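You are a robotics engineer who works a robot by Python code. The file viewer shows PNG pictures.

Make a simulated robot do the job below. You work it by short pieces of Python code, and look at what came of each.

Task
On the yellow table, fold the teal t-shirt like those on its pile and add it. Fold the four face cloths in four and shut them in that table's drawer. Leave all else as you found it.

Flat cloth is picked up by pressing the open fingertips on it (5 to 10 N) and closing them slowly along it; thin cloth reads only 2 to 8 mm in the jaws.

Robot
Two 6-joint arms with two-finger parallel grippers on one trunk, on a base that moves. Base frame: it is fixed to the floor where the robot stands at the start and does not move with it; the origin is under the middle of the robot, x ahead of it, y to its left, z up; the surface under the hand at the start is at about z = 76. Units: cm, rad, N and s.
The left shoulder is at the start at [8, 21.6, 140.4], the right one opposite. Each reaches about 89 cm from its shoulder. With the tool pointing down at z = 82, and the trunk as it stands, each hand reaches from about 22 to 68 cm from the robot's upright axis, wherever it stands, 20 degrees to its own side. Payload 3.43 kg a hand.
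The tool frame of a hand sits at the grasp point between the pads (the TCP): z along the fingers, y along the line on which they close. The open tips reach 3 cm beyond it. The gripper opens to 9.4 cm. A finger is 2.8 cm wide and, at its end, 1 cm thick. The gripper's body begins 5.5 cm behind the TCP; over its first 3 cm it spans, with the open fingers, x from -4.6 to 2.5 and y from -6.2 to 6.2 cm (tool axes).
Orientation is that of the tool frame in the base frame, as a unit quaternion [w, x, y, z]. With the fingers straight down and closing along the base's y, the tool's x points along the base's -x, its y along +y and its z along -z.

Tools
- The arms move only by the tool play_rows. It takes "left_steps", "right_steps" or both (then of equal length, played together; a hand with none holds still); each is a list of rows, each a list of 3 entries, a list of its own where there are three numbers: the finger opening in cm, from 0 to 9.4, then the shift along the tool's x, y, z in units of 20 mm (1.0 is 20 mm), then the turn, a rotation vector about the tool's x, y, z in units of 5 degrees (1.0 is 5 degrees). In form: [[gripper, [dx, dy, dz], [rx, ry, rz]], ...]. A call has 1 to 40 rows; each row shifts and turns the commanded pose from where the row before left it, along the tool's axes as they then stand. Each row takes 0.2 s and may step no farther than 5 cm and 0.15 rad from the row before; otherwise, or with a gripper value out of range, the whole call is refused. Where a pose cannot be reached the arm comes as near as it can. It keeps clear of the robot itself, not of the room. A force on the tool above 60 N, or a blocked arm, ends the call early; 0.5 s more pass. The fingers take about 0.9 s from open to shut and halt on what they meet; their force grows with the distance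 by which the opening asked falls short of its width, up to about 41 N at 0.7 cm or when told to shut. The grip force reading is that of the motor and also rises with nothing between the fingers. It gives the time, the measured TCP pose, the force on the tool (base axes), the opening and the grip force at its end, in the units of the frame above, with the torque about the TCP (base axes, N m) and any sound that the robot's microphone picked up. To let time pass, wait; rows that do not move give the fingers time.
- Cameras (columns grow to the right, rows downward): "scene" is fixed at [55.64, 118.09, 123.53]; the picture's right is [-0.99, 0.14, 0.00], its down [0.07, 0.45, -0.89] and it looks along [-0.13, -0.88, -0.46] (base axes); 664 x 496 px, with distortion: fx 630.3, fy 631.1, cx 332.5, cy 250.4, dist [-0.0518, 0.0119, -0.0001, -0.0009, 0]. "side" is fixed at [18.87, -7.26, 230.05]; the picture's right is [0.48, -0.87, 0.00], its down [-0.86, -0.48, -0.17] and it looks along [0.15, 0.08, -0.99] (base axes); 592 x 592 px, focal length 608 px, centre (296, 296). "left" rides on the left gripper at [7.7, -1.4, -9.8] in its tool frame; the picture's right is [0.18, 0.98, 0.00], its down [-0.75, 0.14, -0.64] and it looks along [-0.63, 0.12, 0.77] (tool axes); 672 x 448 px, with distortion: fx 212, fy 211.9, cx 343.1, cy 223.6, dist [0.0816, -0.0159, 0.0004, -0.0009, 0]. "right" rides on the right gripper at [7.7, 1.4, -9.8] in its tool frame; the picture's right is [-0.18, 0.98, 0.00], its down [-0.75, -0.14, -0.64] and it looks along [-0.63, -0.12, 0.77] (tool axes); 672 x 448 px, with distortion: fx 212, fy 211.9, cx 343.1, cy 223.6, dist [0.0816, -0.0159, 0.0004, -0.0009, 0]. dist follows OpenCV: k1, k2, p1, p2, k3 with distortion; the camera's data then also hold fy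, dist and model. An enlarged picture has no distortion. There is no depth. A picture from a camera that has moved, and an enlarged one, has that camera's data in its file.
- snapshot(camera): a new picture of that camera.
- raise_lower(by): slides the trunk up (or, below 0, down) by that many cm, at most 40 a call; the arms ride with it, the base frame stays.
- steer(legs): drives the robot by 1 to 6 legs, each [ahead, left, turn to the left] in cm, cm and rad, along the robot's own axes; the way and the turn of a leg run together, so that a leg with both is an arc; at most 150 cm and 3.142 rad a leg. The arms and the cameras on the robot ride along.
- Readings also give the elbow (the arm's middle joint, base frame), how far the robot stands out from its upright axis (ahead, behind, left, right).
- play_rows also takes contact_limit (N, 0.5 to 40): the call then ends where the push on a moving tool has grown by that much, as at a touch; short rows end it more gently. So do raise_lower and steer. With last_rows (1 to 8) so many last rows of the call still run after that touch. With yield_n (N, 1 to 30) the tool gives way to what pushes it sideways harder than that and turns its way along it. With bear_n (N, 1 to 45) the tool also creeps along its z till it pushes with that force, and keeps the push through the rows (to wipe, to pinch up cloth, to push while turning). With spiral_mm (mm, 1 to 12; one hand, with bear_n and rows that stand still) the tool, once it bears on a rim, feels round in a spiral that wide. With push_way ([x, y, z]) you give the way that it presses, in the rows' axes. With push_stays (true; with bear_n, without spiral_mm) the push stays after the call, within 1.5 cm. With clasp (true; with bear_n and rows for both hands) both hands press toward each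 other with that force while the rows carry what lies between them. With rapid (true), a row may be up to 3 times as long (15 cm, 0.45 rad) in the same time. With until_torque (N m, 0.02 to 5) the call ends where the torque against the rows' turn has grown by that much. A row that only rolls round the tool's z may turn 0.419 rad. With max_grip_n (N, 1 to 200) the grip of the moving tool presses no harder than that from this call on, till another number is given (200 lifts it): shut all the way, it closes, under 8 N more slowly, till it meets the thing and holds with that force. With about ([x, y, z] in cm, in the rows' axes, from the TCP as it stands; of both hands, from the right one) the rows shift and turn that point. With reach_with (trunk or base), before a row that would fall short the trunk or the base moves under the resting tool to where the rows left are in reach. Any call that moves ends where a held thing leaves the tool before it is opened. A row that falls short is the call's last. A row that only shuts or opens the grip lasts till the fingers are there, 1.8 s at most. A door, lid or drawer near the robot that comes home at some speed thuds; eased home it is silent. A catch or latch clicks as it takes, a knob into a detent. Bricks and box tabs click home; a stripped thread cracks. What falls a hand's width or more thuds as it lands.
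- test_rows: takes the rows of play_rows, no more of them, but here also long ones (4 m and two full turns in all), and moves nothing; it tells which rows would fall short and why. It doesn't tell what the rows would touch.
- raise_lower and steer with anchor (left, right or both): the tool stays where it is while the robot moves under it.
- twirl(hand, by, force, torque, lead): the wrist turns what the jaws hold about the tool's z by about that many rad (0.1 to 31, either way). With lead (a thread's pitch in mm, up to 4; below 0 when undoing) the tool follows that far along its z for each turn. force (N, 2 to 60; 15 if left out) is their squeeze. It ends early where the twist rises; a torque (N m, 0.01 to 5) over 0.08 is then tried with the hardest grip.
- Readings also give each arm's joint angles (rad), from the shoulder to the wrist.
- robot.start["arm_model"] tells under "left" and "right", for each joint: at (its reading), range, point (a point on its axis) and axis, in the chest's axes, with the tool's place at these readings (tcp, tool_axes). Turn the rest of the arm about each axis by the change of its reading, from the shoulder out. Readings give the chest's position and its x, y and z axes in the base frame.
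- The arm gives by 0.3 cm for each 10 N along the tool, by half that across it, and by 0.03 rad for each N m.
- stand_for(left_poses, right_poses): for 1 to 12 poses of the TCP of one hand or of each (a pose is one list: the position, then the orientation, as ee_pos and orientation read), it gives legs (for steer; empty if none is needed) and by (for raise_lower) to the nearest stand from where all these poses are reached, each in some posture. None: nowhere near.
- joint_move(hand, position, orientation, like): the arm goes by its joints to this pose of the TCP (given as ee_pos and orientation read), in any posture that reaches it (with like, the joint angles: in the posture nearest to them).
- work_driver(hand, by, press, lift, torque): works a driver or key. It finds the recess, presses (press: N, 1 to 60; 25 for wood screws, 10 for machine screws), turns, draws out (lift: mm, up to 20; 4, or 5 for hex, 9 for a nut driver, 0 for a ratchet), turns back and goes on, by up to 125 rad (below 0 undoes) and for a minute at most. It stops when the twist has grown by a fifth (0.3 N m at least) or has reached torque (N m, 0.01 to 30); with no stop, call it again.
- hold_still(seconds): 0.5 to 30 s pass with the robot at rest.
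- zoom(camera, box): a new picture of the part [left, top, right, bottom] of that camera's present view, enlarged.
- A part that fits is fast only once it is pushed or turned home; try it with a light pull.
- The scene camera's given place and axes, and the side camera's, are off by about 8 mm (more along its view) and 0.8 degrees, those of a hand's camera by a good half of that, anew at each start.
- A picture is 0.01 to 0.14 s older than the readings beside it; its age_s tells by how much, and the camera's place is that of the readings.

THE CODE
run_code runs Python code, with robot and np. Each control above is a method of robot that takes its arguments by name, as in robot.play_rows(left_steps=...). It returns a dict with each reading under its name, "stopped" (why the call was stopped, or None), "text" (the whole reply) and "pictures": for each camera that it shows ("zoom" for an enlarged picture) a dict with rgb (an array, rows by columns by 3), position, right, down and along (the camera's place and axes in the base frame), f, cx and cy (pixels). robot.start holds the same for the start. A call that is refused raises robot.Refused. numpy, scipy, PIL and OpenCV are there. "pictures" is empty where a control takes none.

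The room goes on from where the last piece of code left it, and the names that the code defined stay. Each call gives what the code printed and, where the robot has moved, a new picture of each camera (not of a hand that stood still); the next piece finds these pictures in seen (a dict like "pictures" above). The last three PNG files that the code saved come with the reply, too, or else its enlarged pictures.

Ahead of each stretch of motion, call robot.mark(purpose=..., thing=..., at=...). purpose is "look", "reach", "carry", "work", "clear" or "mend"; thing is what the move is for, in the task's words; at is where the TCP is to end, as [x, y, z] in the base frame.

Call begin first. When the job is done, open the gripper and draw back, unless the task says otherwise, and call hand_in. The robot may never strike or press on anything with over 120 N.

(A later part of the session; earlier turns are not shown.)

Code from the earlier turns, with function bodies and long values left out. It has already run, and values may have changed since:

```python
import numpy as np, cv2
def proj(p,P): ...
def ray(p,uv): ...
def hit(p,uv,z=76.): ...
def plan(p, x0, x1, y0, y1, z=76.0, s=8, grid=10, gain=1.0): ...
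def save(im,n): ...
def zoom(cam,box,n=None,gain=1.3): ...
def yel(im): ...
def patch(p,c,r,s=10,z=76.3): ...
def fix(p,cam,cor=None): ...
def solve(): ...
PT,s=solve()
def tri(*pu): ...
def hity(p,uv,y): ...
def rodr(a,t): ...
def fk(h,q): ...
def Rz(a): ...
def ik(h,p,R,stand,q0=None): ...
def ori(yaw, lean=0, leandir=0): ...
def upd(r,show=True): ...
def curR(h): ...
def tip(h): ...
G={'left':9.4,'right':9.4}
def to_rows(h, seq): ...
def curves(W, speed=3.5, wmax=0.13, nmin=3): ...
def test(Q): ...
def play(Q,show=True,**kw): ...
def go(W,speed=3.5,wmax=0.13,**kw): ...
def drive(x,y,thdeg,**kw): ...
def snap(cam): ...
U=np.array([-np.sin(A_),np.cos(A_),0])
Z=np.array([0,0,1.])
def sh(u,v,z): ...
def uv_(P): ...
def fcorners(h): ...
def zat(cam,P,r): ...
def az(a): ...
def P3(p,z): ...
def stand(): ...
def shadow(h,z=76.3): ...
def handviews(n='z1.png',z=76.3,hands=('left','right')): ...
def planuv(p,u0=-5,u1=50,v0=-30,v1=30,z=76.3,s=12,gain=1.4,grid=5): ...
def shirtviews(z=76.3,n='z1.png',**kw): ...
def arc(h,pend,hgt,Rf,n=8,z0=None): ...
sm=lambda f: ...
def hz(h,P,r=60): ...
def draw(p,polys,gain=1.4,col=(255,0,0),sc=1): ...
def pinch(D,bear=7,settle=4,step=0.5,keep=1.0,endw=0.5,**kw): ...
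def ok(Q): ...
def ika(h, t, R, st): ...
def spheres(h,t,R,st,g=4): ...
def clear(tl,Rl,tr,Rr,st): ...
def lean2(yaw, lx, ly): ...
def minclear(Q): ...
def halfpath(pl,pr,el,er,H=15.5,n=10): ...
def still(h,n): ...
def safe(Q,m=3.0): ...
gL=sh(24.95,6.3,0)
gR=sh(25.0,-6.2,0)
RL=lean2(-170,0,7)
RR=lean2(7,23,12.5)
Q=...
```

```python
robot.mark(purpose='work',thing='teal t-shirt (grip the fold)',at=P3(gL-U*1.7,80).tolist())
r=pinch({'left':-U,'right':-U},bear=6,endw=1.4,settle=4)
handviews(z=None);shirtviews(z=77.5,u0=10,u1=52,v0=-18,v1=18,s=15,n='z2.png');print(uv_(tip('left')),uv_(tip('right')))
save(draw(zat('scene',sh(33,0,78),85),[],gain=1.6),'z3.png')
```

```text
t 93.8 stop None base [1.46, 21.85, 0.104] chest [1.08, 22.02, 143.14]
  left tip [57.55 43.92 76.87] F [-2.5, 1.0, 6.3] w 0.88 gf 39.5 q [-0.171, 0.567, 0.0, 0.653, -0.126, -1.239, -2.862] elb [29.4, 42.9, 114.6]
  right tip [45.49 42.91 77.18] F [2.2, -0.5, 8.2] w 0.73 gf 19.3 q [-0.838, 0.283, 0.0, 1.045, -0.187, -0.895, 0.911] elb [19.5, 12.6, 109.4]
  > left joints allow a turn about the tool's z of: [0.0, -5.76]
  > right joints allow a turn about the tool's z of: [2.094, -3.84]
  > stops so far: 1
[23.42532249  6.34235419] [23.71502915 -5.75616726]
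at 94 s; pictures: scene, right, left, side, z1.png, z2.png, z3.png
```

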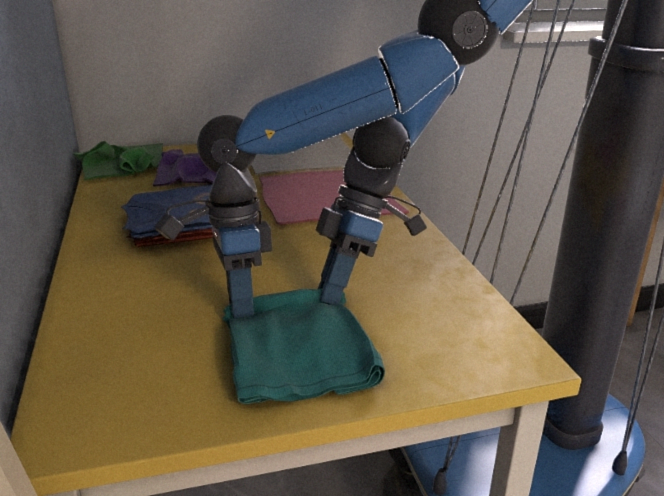

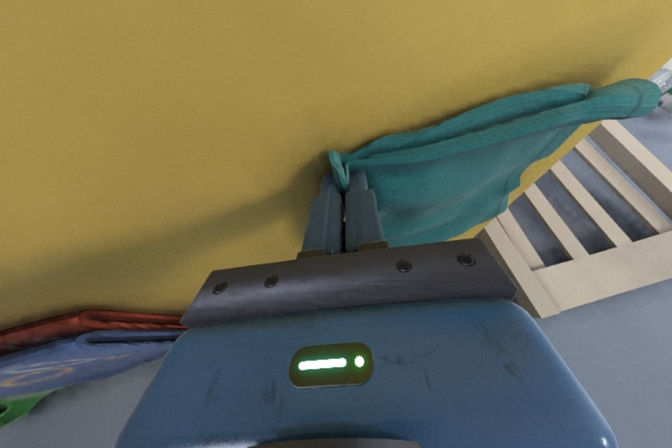

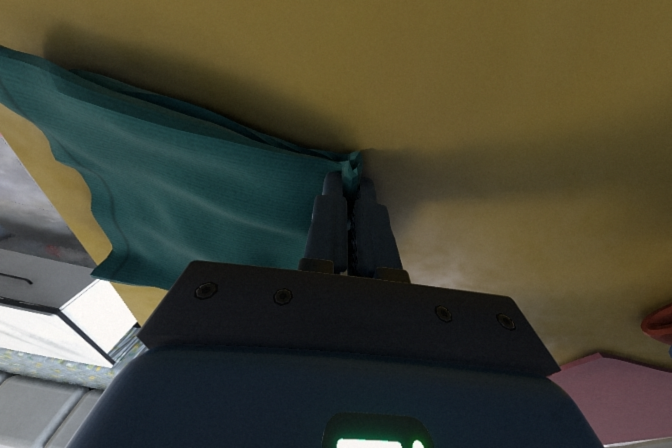

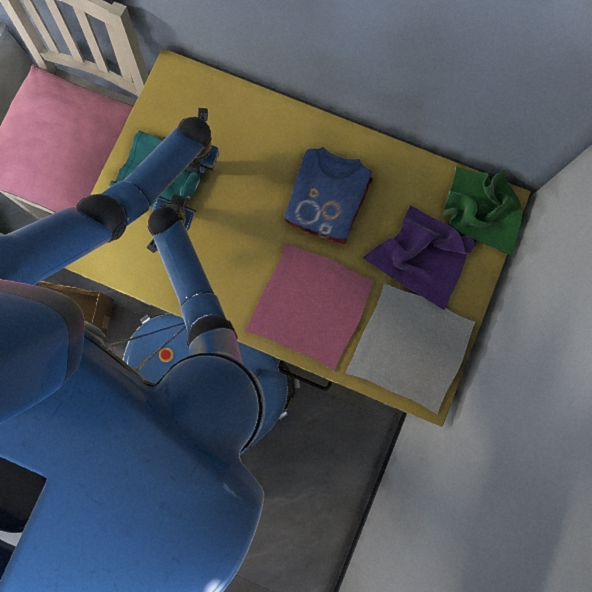

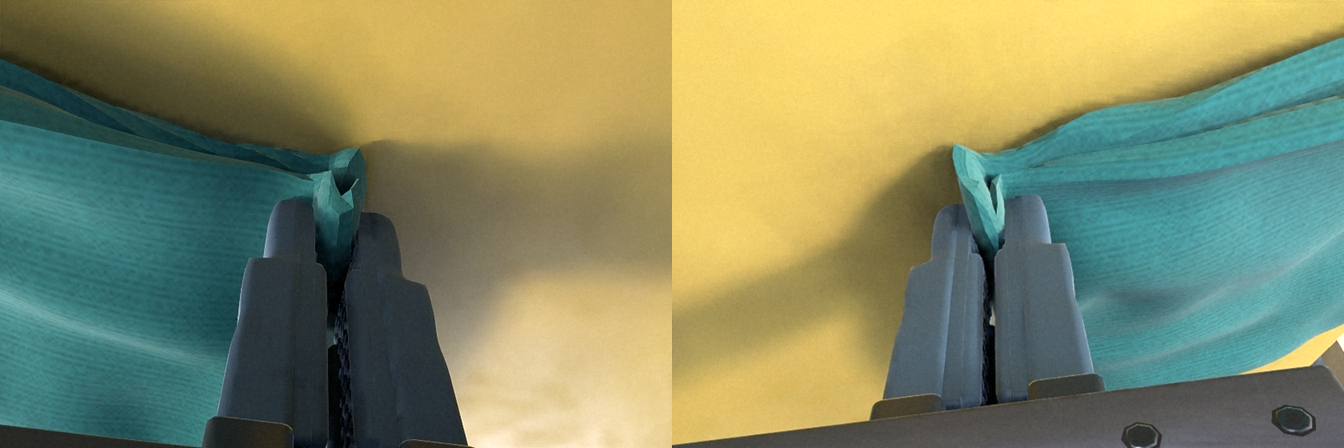

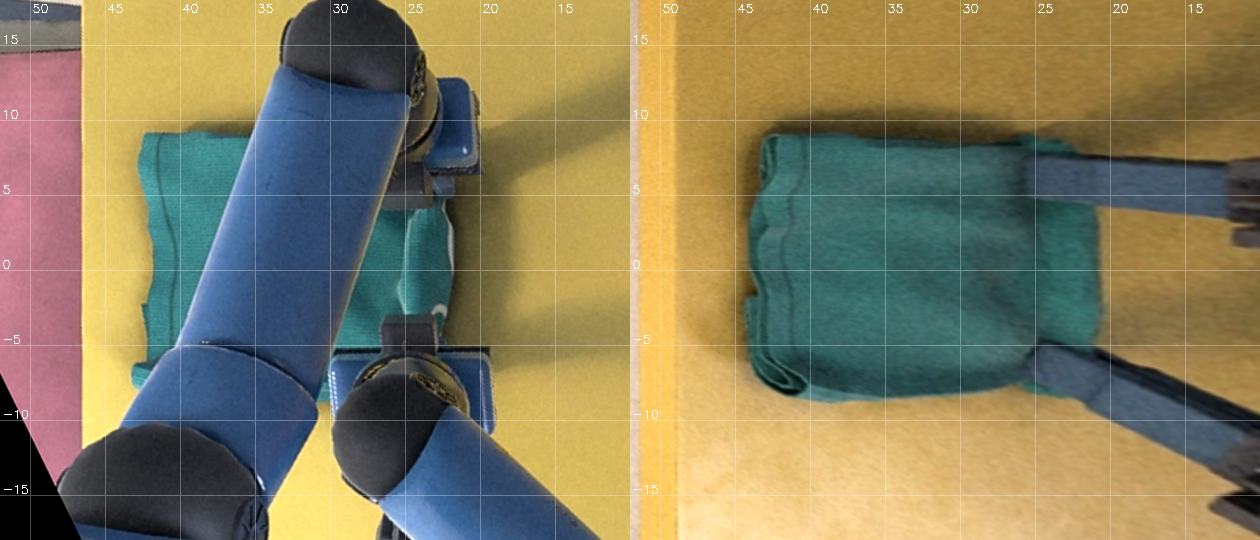

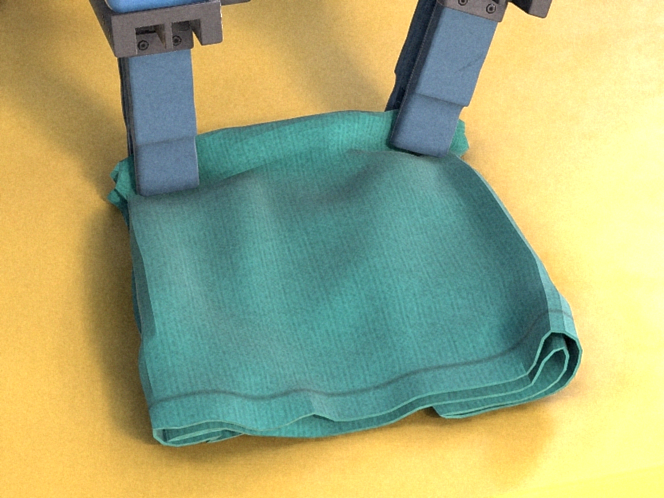

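```python
RL0,RR0=curR('left'),curR('right');m0=(tip('left')+tip('right'))/2;d0=tip('left')-tip('right');psi0=np.degrees(np.arctan2(d0[1],d0[0]));hs=np.linalg.norm(d0[:2])/2
print(m0,psi0,hs)
def pk(m,psi,bl,br,g=0.):
    m=np.array(m,float);a=az(psi);Tn=Rz(np.radians(psi-psi0))
    return (m+a*hs-Z*.15,rodr(a,np.radians(bl))@Tn@RL0,g),(m-a*hs+Z*.15,rodr(a,np.radians(br))@Tn@RR0,g)
def pkW(K): 
    x=[pk(*k) for k in K];return {'left':[a for a,b in x],'right':[b for a,b in x]}
K=[(m0+Z*3+U*.5,psi0,-7,10),(m0+Z*11+U*2,psi0+4,-15,18),(m0+Z*20+U*1.5,20,-15,14),((58,35,101.5),50,-25,-10),((68,20,102.5),85,-32,-35),((76.5,12.8,102.5),99.5,-37,-42)]
Q=curves(pkW(K),speed=2.4,wmax=0.09)
print(minclear(Q));safe(Q)
robot.mark(purpose='carry',thing='teal t-shirt to its pile',at=[56,9.3,84])
play(Q)
save(draw(zat('scene',[70,12,90],110),[],gain=1.6),'z3.png')
```

```text
[51.52448366 43.41670341 77.02396964] 4.758278882534672 6.050994779056682
[4.6 5.2 6.3 6.6 7.1 7.4 6.5 5.5 4.8 4.5 4.7 5.3 6.  6.8 6.7 6.6 6.4 6.3
 6.3 6.2 6.2 6.1 6.  5.9 5.8 5.6 5.6 5.6 5.6 5.6 5.6 5.6 5.6]
t 100.8 stop None base [1.46, 21.85, 0.104] chest [1.28, 22.04, 143.13]
  left tip [ 75.6   18.69 101.98] F [-0.7, 1.1, 0.1] w 0.75 gf 34.7 q [-0.559, 0.955, 0.0, 0.644, -0.321, -1.183, -0.805] elb [35.4, 30.5, 125.2]
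  right tip [ 77.45   6.79 102.44] F [1.5, -0.6, -0.1] w 0.66 gf 16.8 q [0.197, 0.689, 0.0, 1.129, 0.496, -1.461, -1.976] elb [37.3, -0.8, 117.5]
  > left joints allow a turn about the tool's z of: [2.094, -3.665]
  > right joints allow a turn about the tool's z of: [4.887, -0.873]
  > stops so far: 1
at 101 s; pictures: scene, right, left, side, z3.png
```

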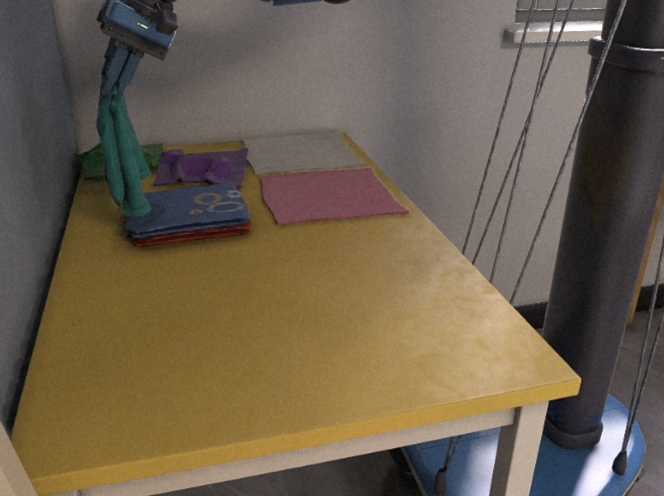

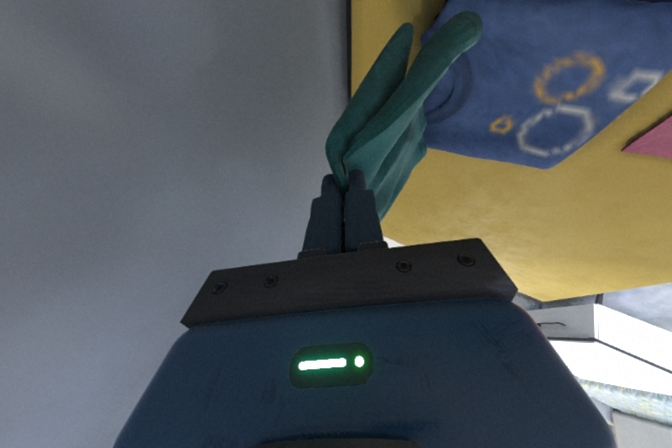

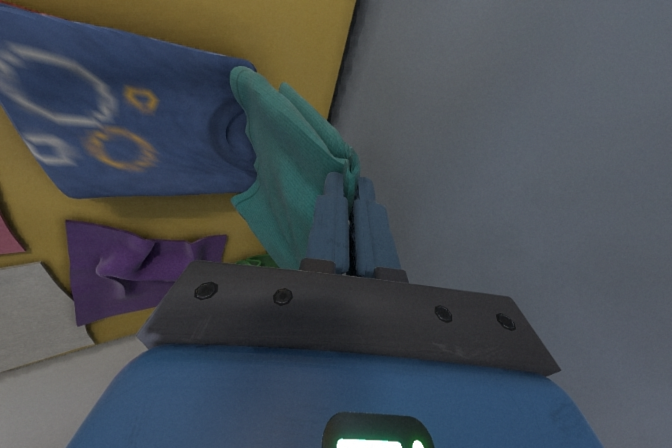

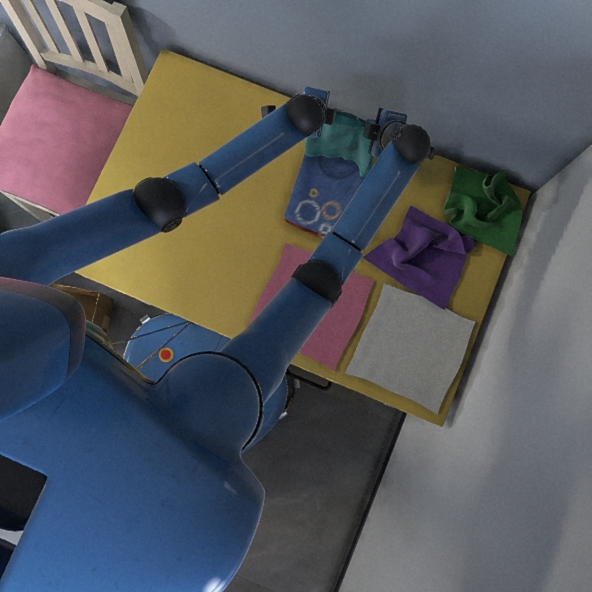

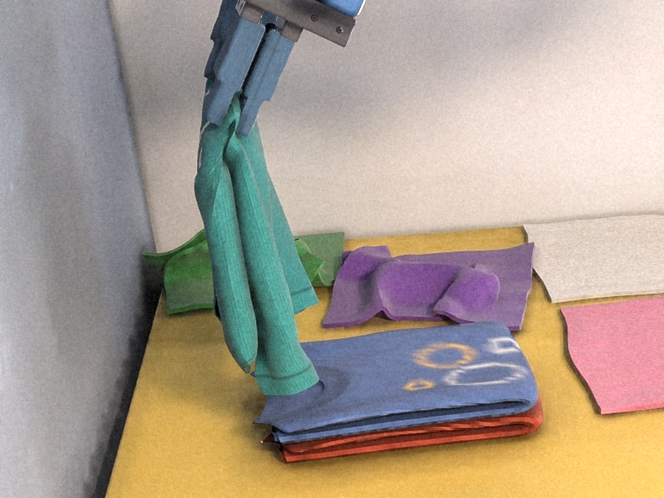

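```python
a=zat('scene',[70,12,90],110);l=snap('left');rr=snap('right');c=zat('side',[72,12,80],50)
print(tri((a,(319,383)),(l,(231,74))),tri((a,(318,303)),(l,(233,203))),tri((a,(318,303)),(rr,(480,20))))
save(plan(c,55,90,-5,30,z=82,s=18,grid=5,gain=1.4),'z1.png')
save(draw(zat('scene',[74,12,82],45),[],gain=1.7),'z2.png')
```

```text
(array([71.86819391, 19.59499385, 82.48900141]), [0.34524605779894996, 0.34524605779896217]) (array([73.62334147,  3.56263698, 83.05305086]), [0.4228314506289937, 0.42283145062898525]) (array([73.40683155,  3.90980093, 83.0980877 ]), [0.2511196649674564, 0.25111966496745697])
at 102 s; pictures: z1.png, z2.png
```

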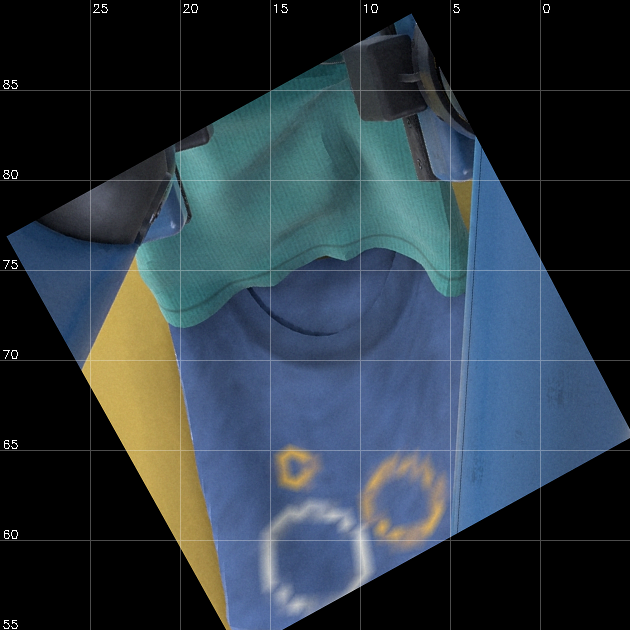

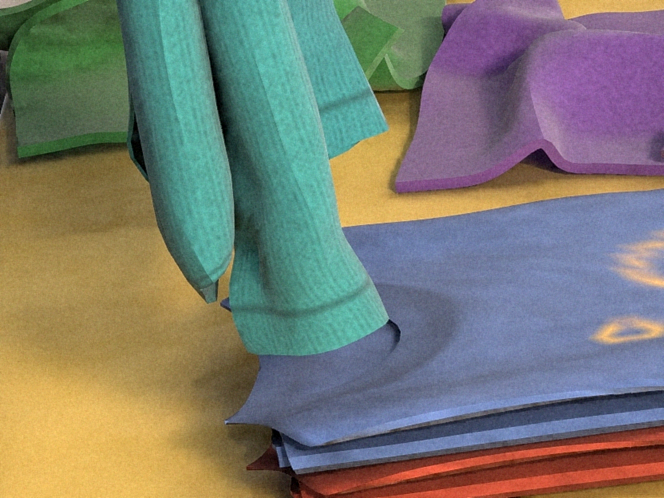

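```python
E=az(9.5);Nn=az(99.5);t0=np.array([76.5,12.8,0])@Nn
def ps(s,z): return E*s+Nn*t0+Z*z
robot.mark(purpose='carry',thing='teal t-shirt onto its pile',at=ps(57.6,84).tolist())
play(safe(curves(pkW([(ps(81.3,102.2),99.5,-46,-50)]),speed=1.2,wmax=0.05)),show=False)
upd(robot.raise_lower(by=-4.3),False)
save(draw(zat('scene',[74,12,84],60),[],gain=1.7),'z2.png')
play(safe(curves(pkW([(ps(77,97.6),99.5,-46,-50),(ps(73,96.6),99.5,-46,-50),(ps(69,94.2),99.5,-46,-51)]),speed=1.3,wmax=0.05)))
save(draw(zat('scene',[72,12,85],70),[],gain=1.7),'z3.png')
```

```text
t 107.7 stop None base [1.46, 21.85, 0.104] chest [1.28, 22.03, 138.83]
  left tip [67.02 17.33 93.96] F [1.5, 0.6, 1.5] w 0.73 gf 34.1 q [-0.684, 0.559, 0.0, 1.194, -0.471, -1.251, -0.705] elb [25.6, 32.2, 110.1]
  right tip [69.07  5.43 94.35] F [2.3, -2.1, 0.2] w 0.66 gf 16.9 q [0.262, 0.332, 0.0, 1.543, 0.578, -1.405, -2.066] elb [26.7, -0.9, 105.8]
  > left joints allow a turn about the tool's z of: [2.269, -3.665]
  > right joints allow a turn about the tool's z of: [5.061, -0.873]
  > stops so far: 1
at 108 s; pictures: scene, right, left, side, z2.png, z3.png
```

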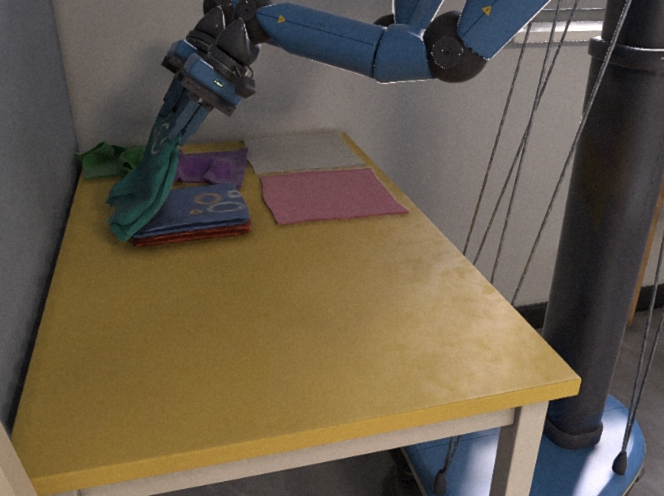

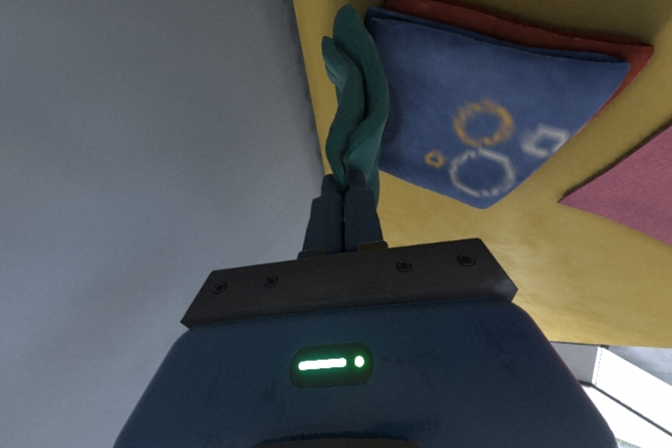

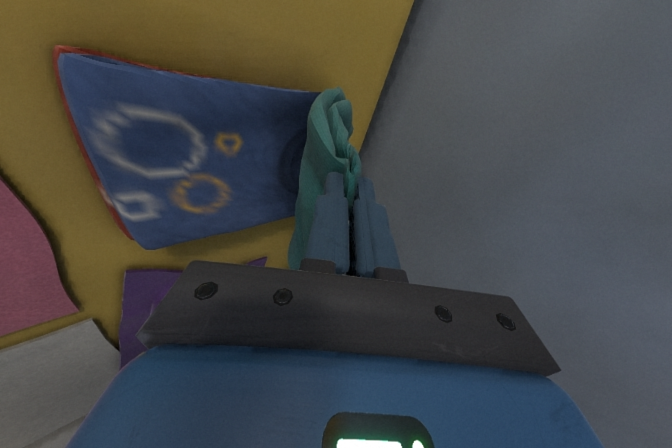

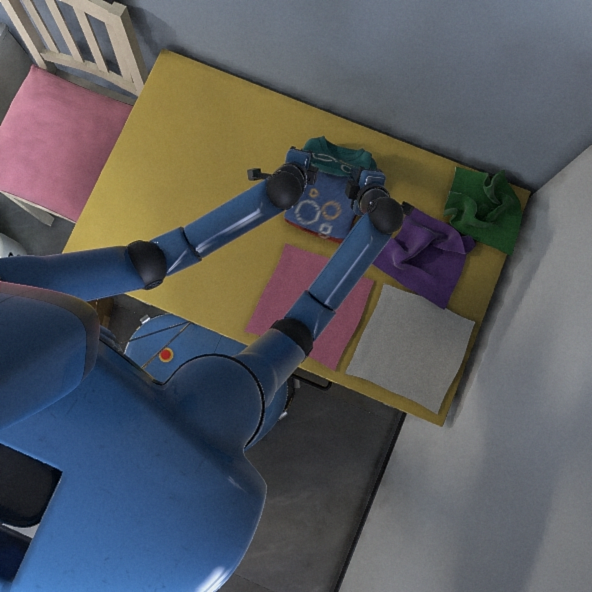

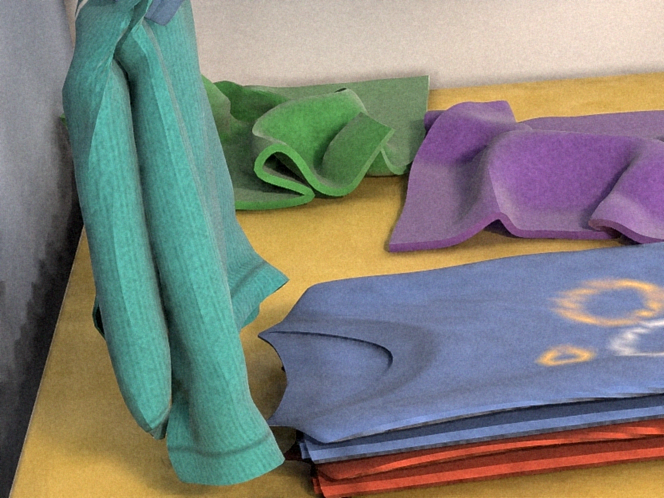

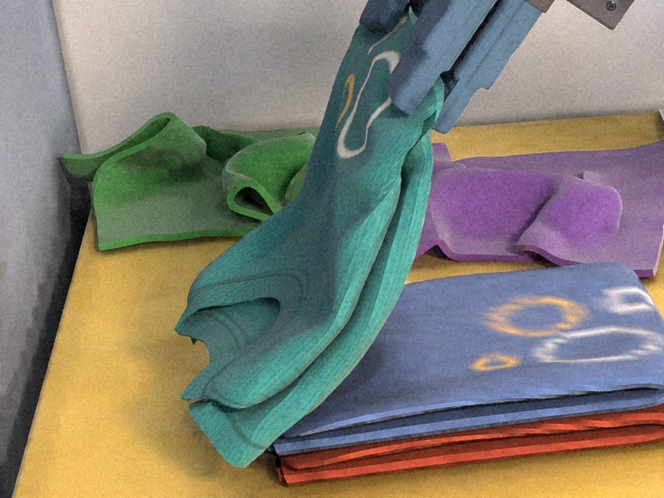

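```python
play(safe(curves(pkW([(ps(65,90.6),99.5,-46,-51),(ps(61.8,86.2),99.5,-47,-52),(ps(59.7,83.0),99.5,-48,-53),(ps(59.0,81.6),99.5,-48,-53)]),speed=1.5,wmax=0.05)))
save(draw(zat('scene',[66,12,81],60),[],gain=1.7),'z3.png')
c=zat('side',[68,11,80],60);save(plan(c,48,85,-7,30,z=81,s=18,grid=5,gain=1.4),'z1.png')
```

```text
t 110.7 stop None base [1.47, 21.85, 0.104] chest [1.26, 22.05, 138.84]
  left tip [57.24 15.63 81.58] F [2.5, 1.4, 5.0] w 0.75 gf 34.6 q [-0.836, 0.346, 0.0, 1.131, -0.625, -1.066, -0.393] elb [18.6, 33.9, 106.0]
  right tip [59.22  3.65 81.78] F [2.2, -0.5, 2.1] w 0.66 gf 17.0 q [0.351, 0.04, 0.0, 1.522, 0.677, -1.175, -2.353] elb [16.5, 0.2, 102.81]
  > left joints allow a turn about the tool's z of: [2.618, -3.316]
  > right joints allow a turn about the tool's z of: [5.236, -0.524]
  > stops so far: 1
at 111 s; pictures: scene, right, left, side, z3.png, z1.png
```

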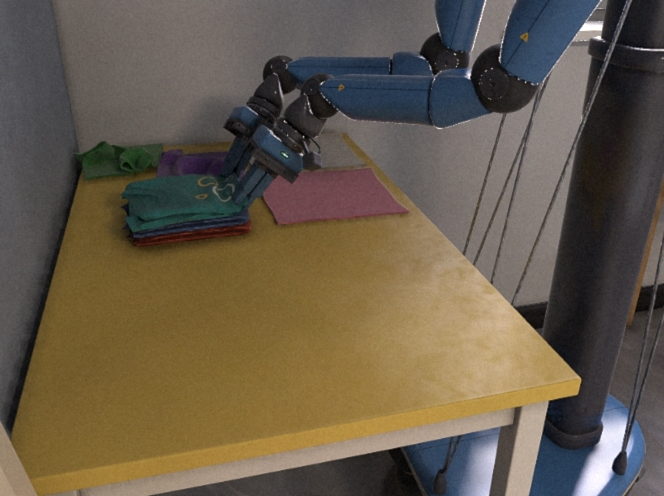

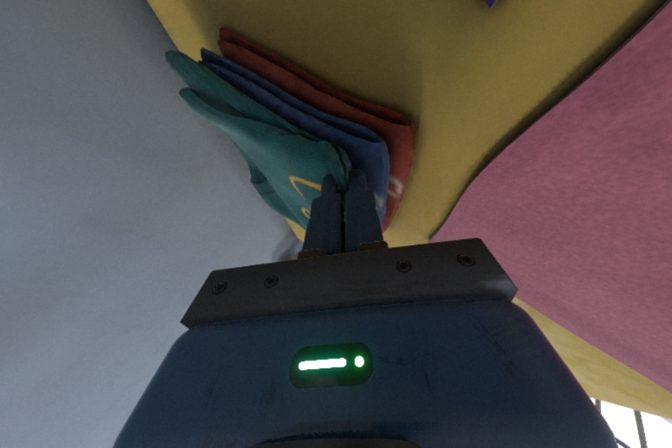

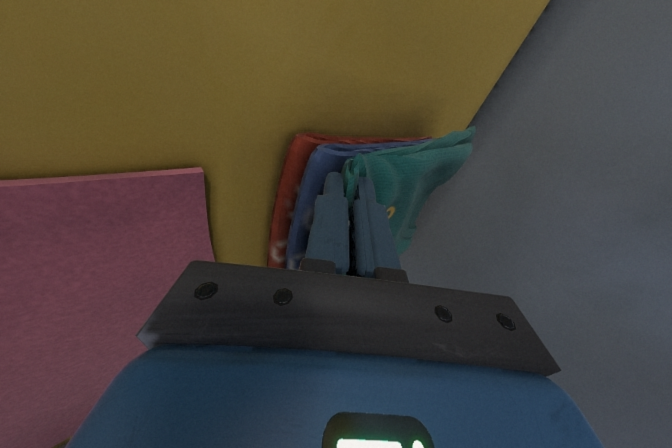

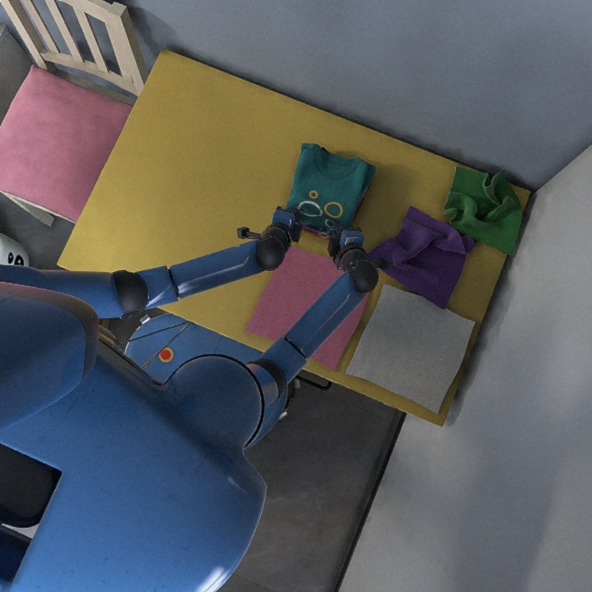

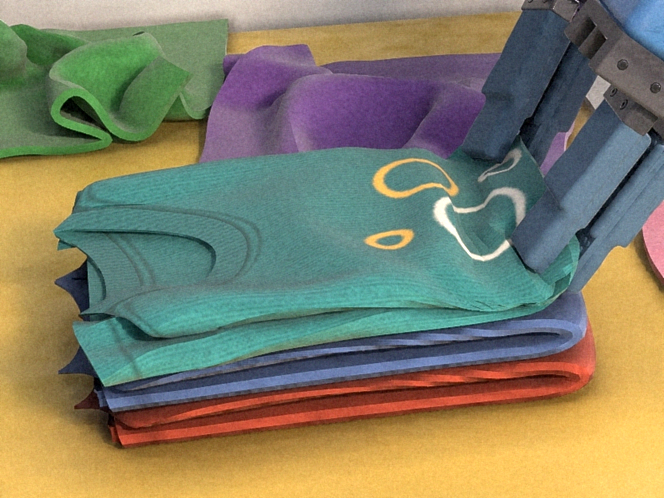

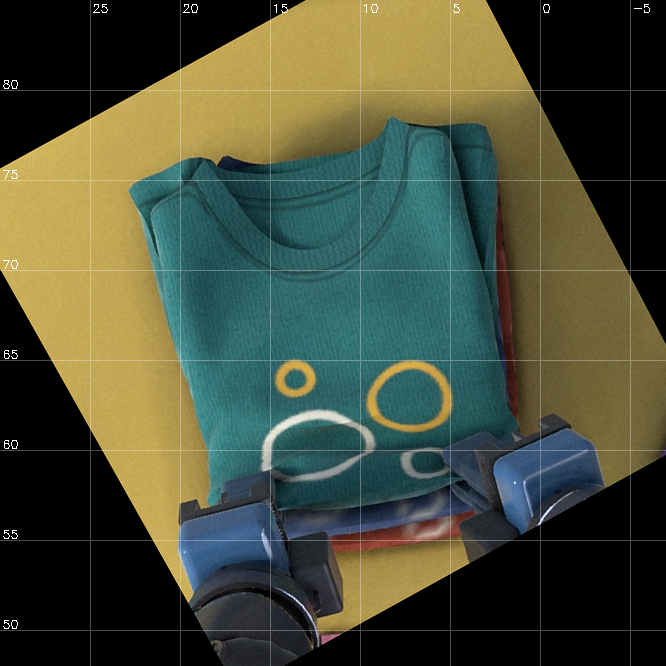

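```python
robot.mark(purpose='clear',thing='teal t-shirt',at=ps(48,88).tolist())
play(safe(curves(pkW([(ps(58.3,82.1),99.5,-48,-53,3.6),(ps(55.5,81.9),99.5,-48,-53,3.8),(ps(52,81.9),99.5,-47,-52,3.8)]),speed=0.9,wmax=0.05)))
save(draw(zat('scene',[66,12,81],60),[],gain=1.7),'z3.png')
c=zat('side',[68,11,80],60);save(plan(c,48,85,-7,30,z=81,s=18,grid=5,gain=1.4),'z1.png')
```

```text
t 113.6 stop None base [1.46, 21.85, 0.104] chest [1.26, 22.04, 138.83]
  left tip [50.28 14.53 81.67] F [2.3, 1.5, 0.9] w 3.85 gf 0.0 q [-0.958, 0.218, 0.0, 1.323, -0.632, -1.201, -0.33] elb [14.4, 35.7, 104.3]
  right tip [52.22  2.59 82.02] F [1.6, -2.4, -0.2] w 3.76 gf 0.0 q [0.442, -0.129, 0.0, 1.714, 0.695, -1.267, -2.405] elb [10.6, 1.8, 102.4]
  > left joints allow a turn about the tool's z of: [2.618, -3.316]
  > right joints allow a turn about the tool's z of: [5.411, -0.524]
  > stops so far: 1
at 114 s; pictures: scene, right, left, side, z3.png, z1.png
```

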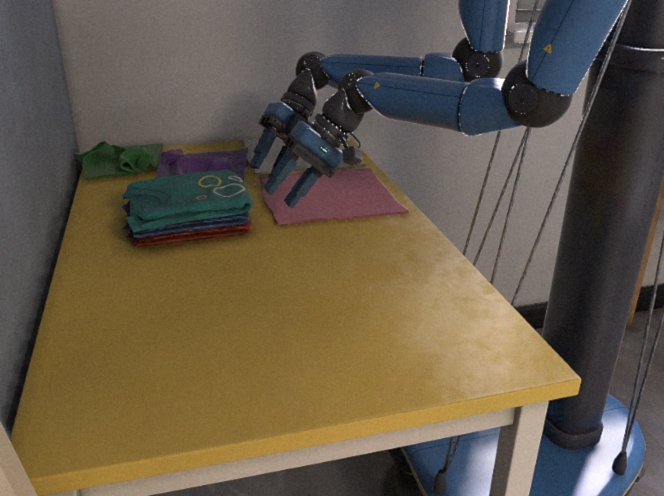

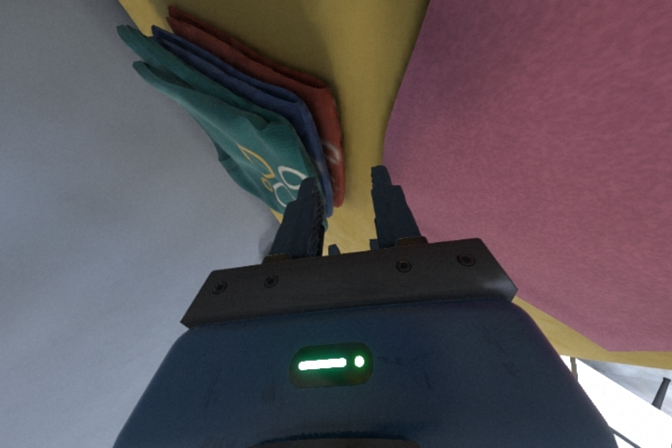

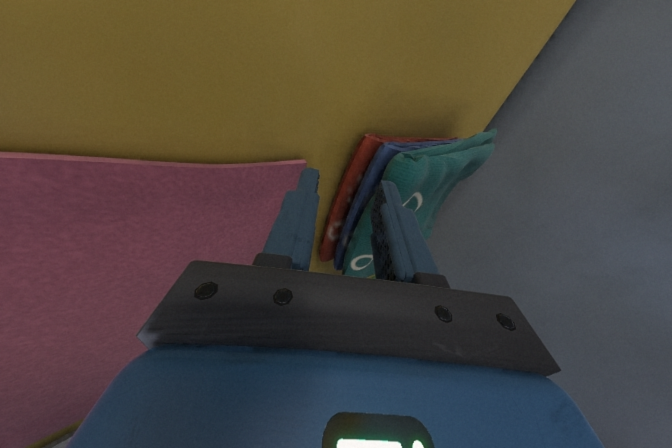

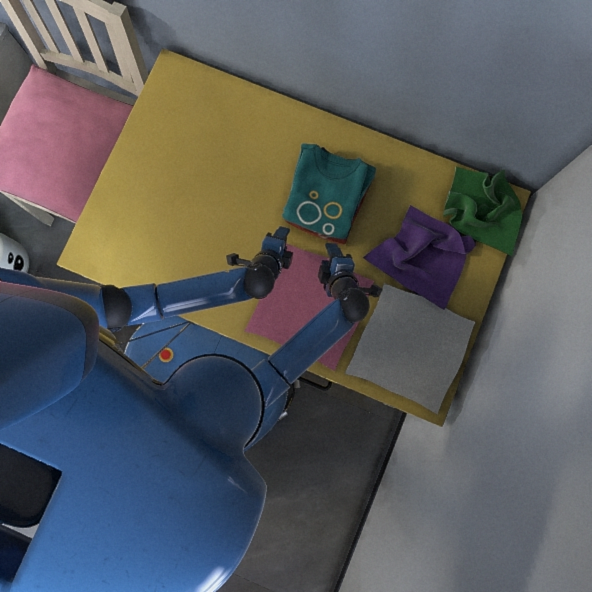

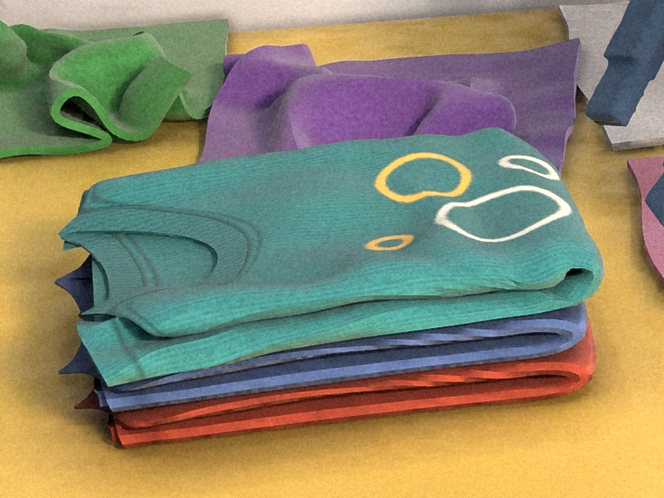

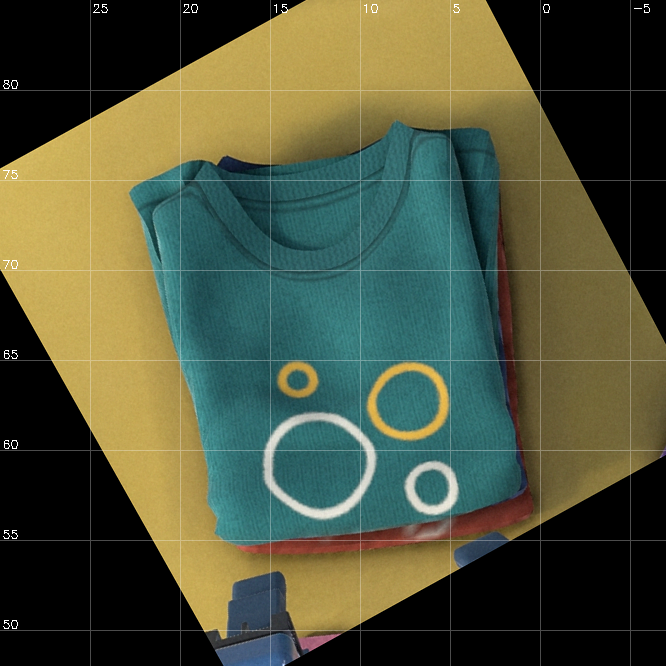

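```python
def corner_pinch(h,c,inw,g=3.8,ov=0.5,near=None):
    # closing axis along azimuth inw (from the corner inward); returns centre and yaw
    ctr=P3(c,0)+az(inw)*(ov+g/2)
    ys=[inw-90+k*180 for k in range(-3,4)]
    return ctr,min(ys,key=lambda y:abs(y-near))
gL,yL=corner_pinch('left',PT['pk2'],229,near=-45);gR,yR=corner_pinch('right',PT['pk3'],140,near=45)
print(gL,yL,gR,yR)
robot.mark(purpose='reach',thing='pink face cloth (far corners)',at=P3(gL,81.5).tolist())
Q=curves({'left':[(P3(gL,82.5),ori(-55,15,9),3.8),(P3(gL,78.6),ori(yL),3.8)],'right':[(P3(gR,82.5)+np.array([0,2,0]),ori(70,15,9),3.8),(P3(gR,78.6),ori(yR),3.8)]},speed=3)
print(minclear(Q));play(safe(Q));handviews(z=76.45)
def tableview(n='z2.png',x0=20,x1=98,y0=-46,y1=22,z=76.45,s=12,grid=5):
    c=fix(robot.zoom(camera='side',box=[230,130,550,450])['pictures']['zoom'],'side');save(plan(c,x0,x1,y0,y1,z=z,s=s,grid=grid,gain=1.4),n)
tableview()
```

```text
[48.96974777 12.4575214   0.        ] -41 [50.84794188 -8.76730854  0.        ] 50
[5.7 6.  6.3 6.7 7.1 7.5 8.  8.6 9.3 9.4 9.5 9.6 9.6]
t 116.6 stop None base [1.46, 21.85, 0.104] chest [1.28, 22.03, 138.83]
  left tip [48.97 12.39 78.65] F [-0.9, 0.6, 1.0] w 3.85 gf 0.1 q [-0.756, 0.541, 0.0, 0.909, 0.005, -1.454, -0.065] elb [24.3, 31.2, 109.7]
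  right tip [50.82 -8.76 78.59] F [0.8, 0.3, 1.7] w 3.76 gf 0.0 q [0.361, 0.14, 0.0, 1.504, -0.003, -1.648, -1.122] elb [20.0, -0.7, 103.5]
  > left joints allow a turn about the tool's z of: [2.793, -2.967]
  > right joints allow a turn about the tool's z of: [4.014, -1.745]
  > stops so far: 1
at 117 s; pictures: scene, right, left, side, z1.png, z2.png
```

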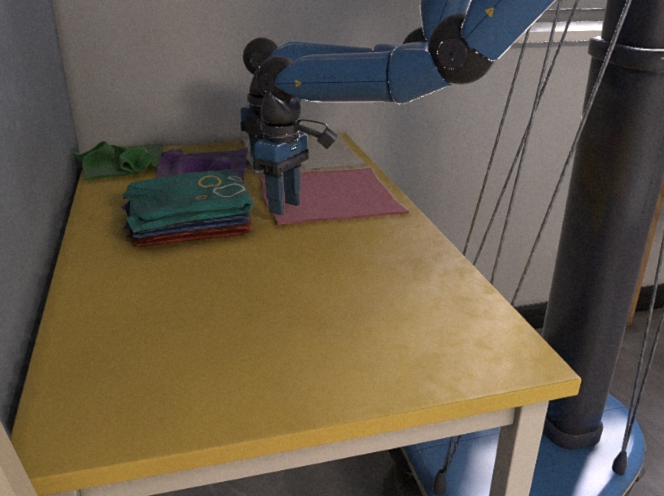

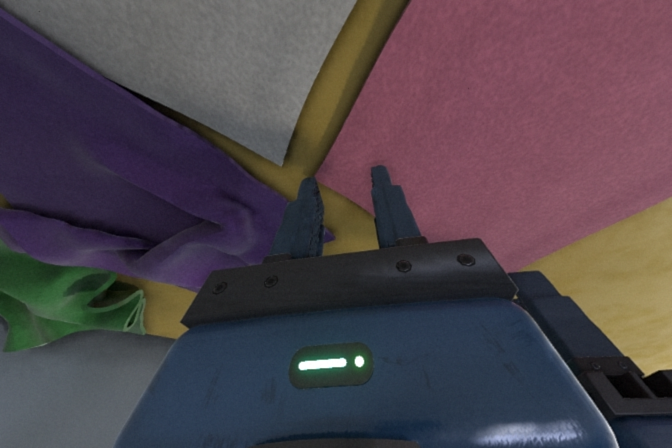

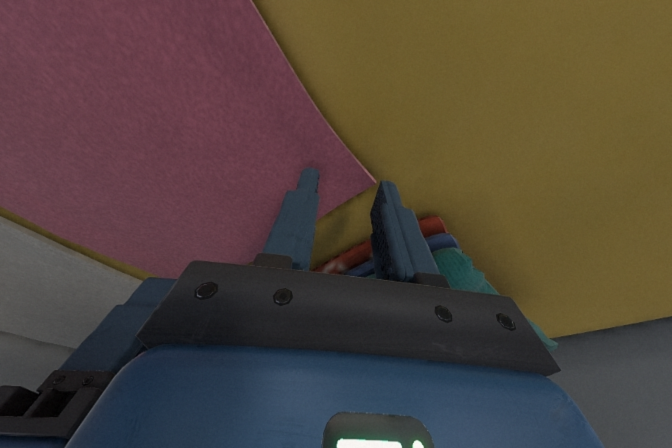

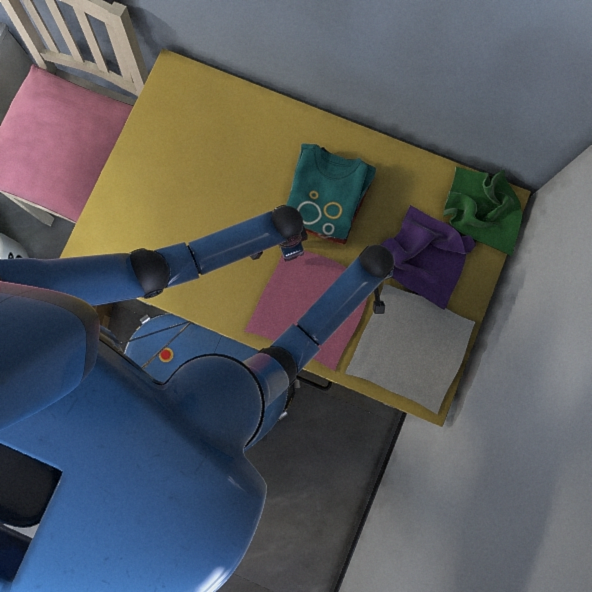

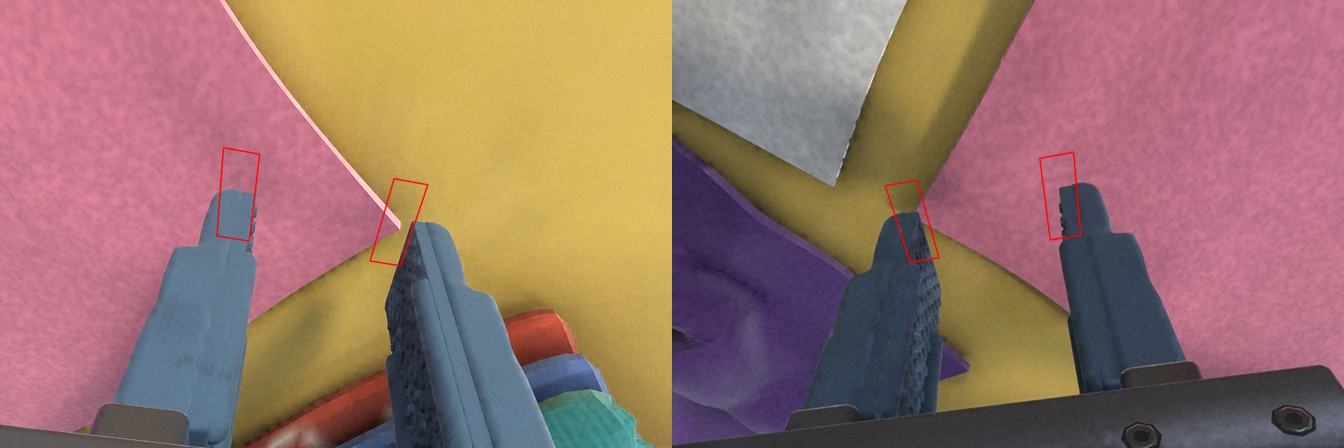

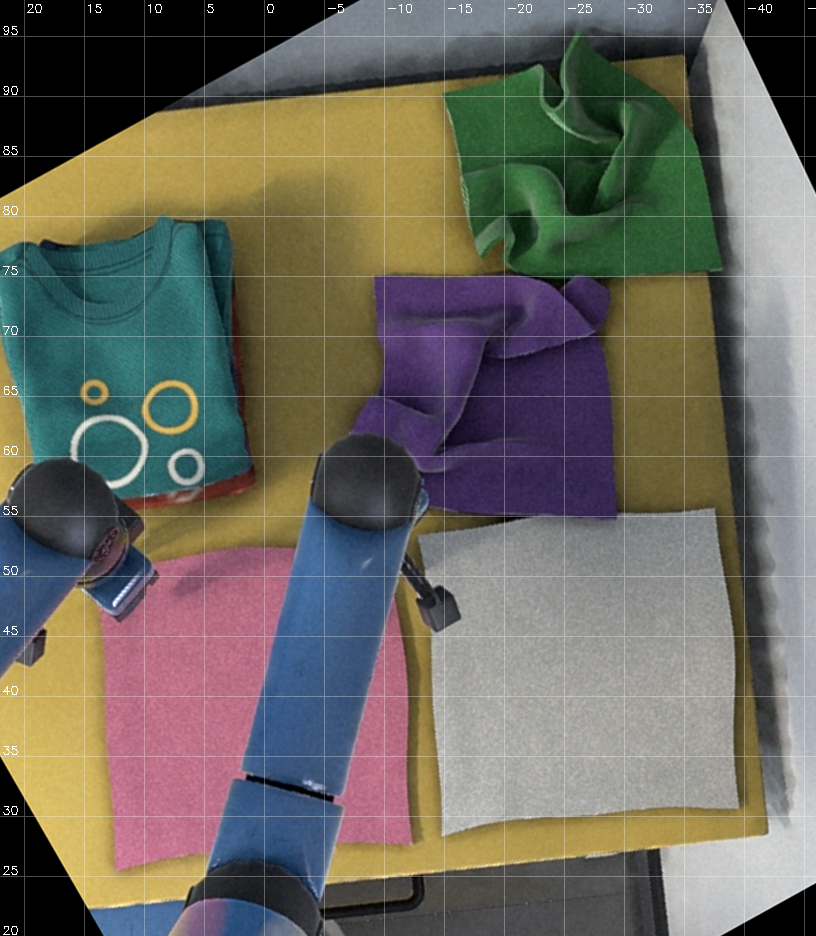

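```python
gL=gL+az(229)*0.25;gR=gR+az(140)*0.15
play(safe(curves({'left':[(P3(gL,76.6),ori(yL),3.8)],'right':[(P3(gR,76.6),ori(yR),3.8)]},speed=1.5)),show=False)
robot.mark(purpose='work',thing='pink face cloth (pinch up the far corners)',at=P3(gL+az(229)*1.6,79.3).tolist())
r=pinch({'left':az(229),'right':az(140)},bear=7,endw=0.5)
handviews(z=None)
```

```text
t 120.6 stop None base [1.46, 21.85, 0.104] chest [1.17, 22.07, 138.83]
  left tip [47.84 10.96 76.33] F [0.0, -0.3, 7.0] w 0.42 gf 41.0 q [-0.791, 0.564, 0.0, 0.792, 0.003, -1.349, -0.038] elb [24.3, 30.2, 110.2]
  right tip [49.52 -7.67 76.39] F [3.8, -1.0, 5.8] w 0.4 gf 11.8 q [0.347, 0.099, 0.0, 1.484, 0.003, -1.583, -1.108] elb [18.6, -0.3, 103.2]
  > left joints allow a turn about the tool's z of: [2.967, -2.967]
  > right joints allow a turn about the tool's z of: [4.014, -1.745]
  > stops so far: 1
at 121 s; pictures: scene, right, left, side, z1.png
```

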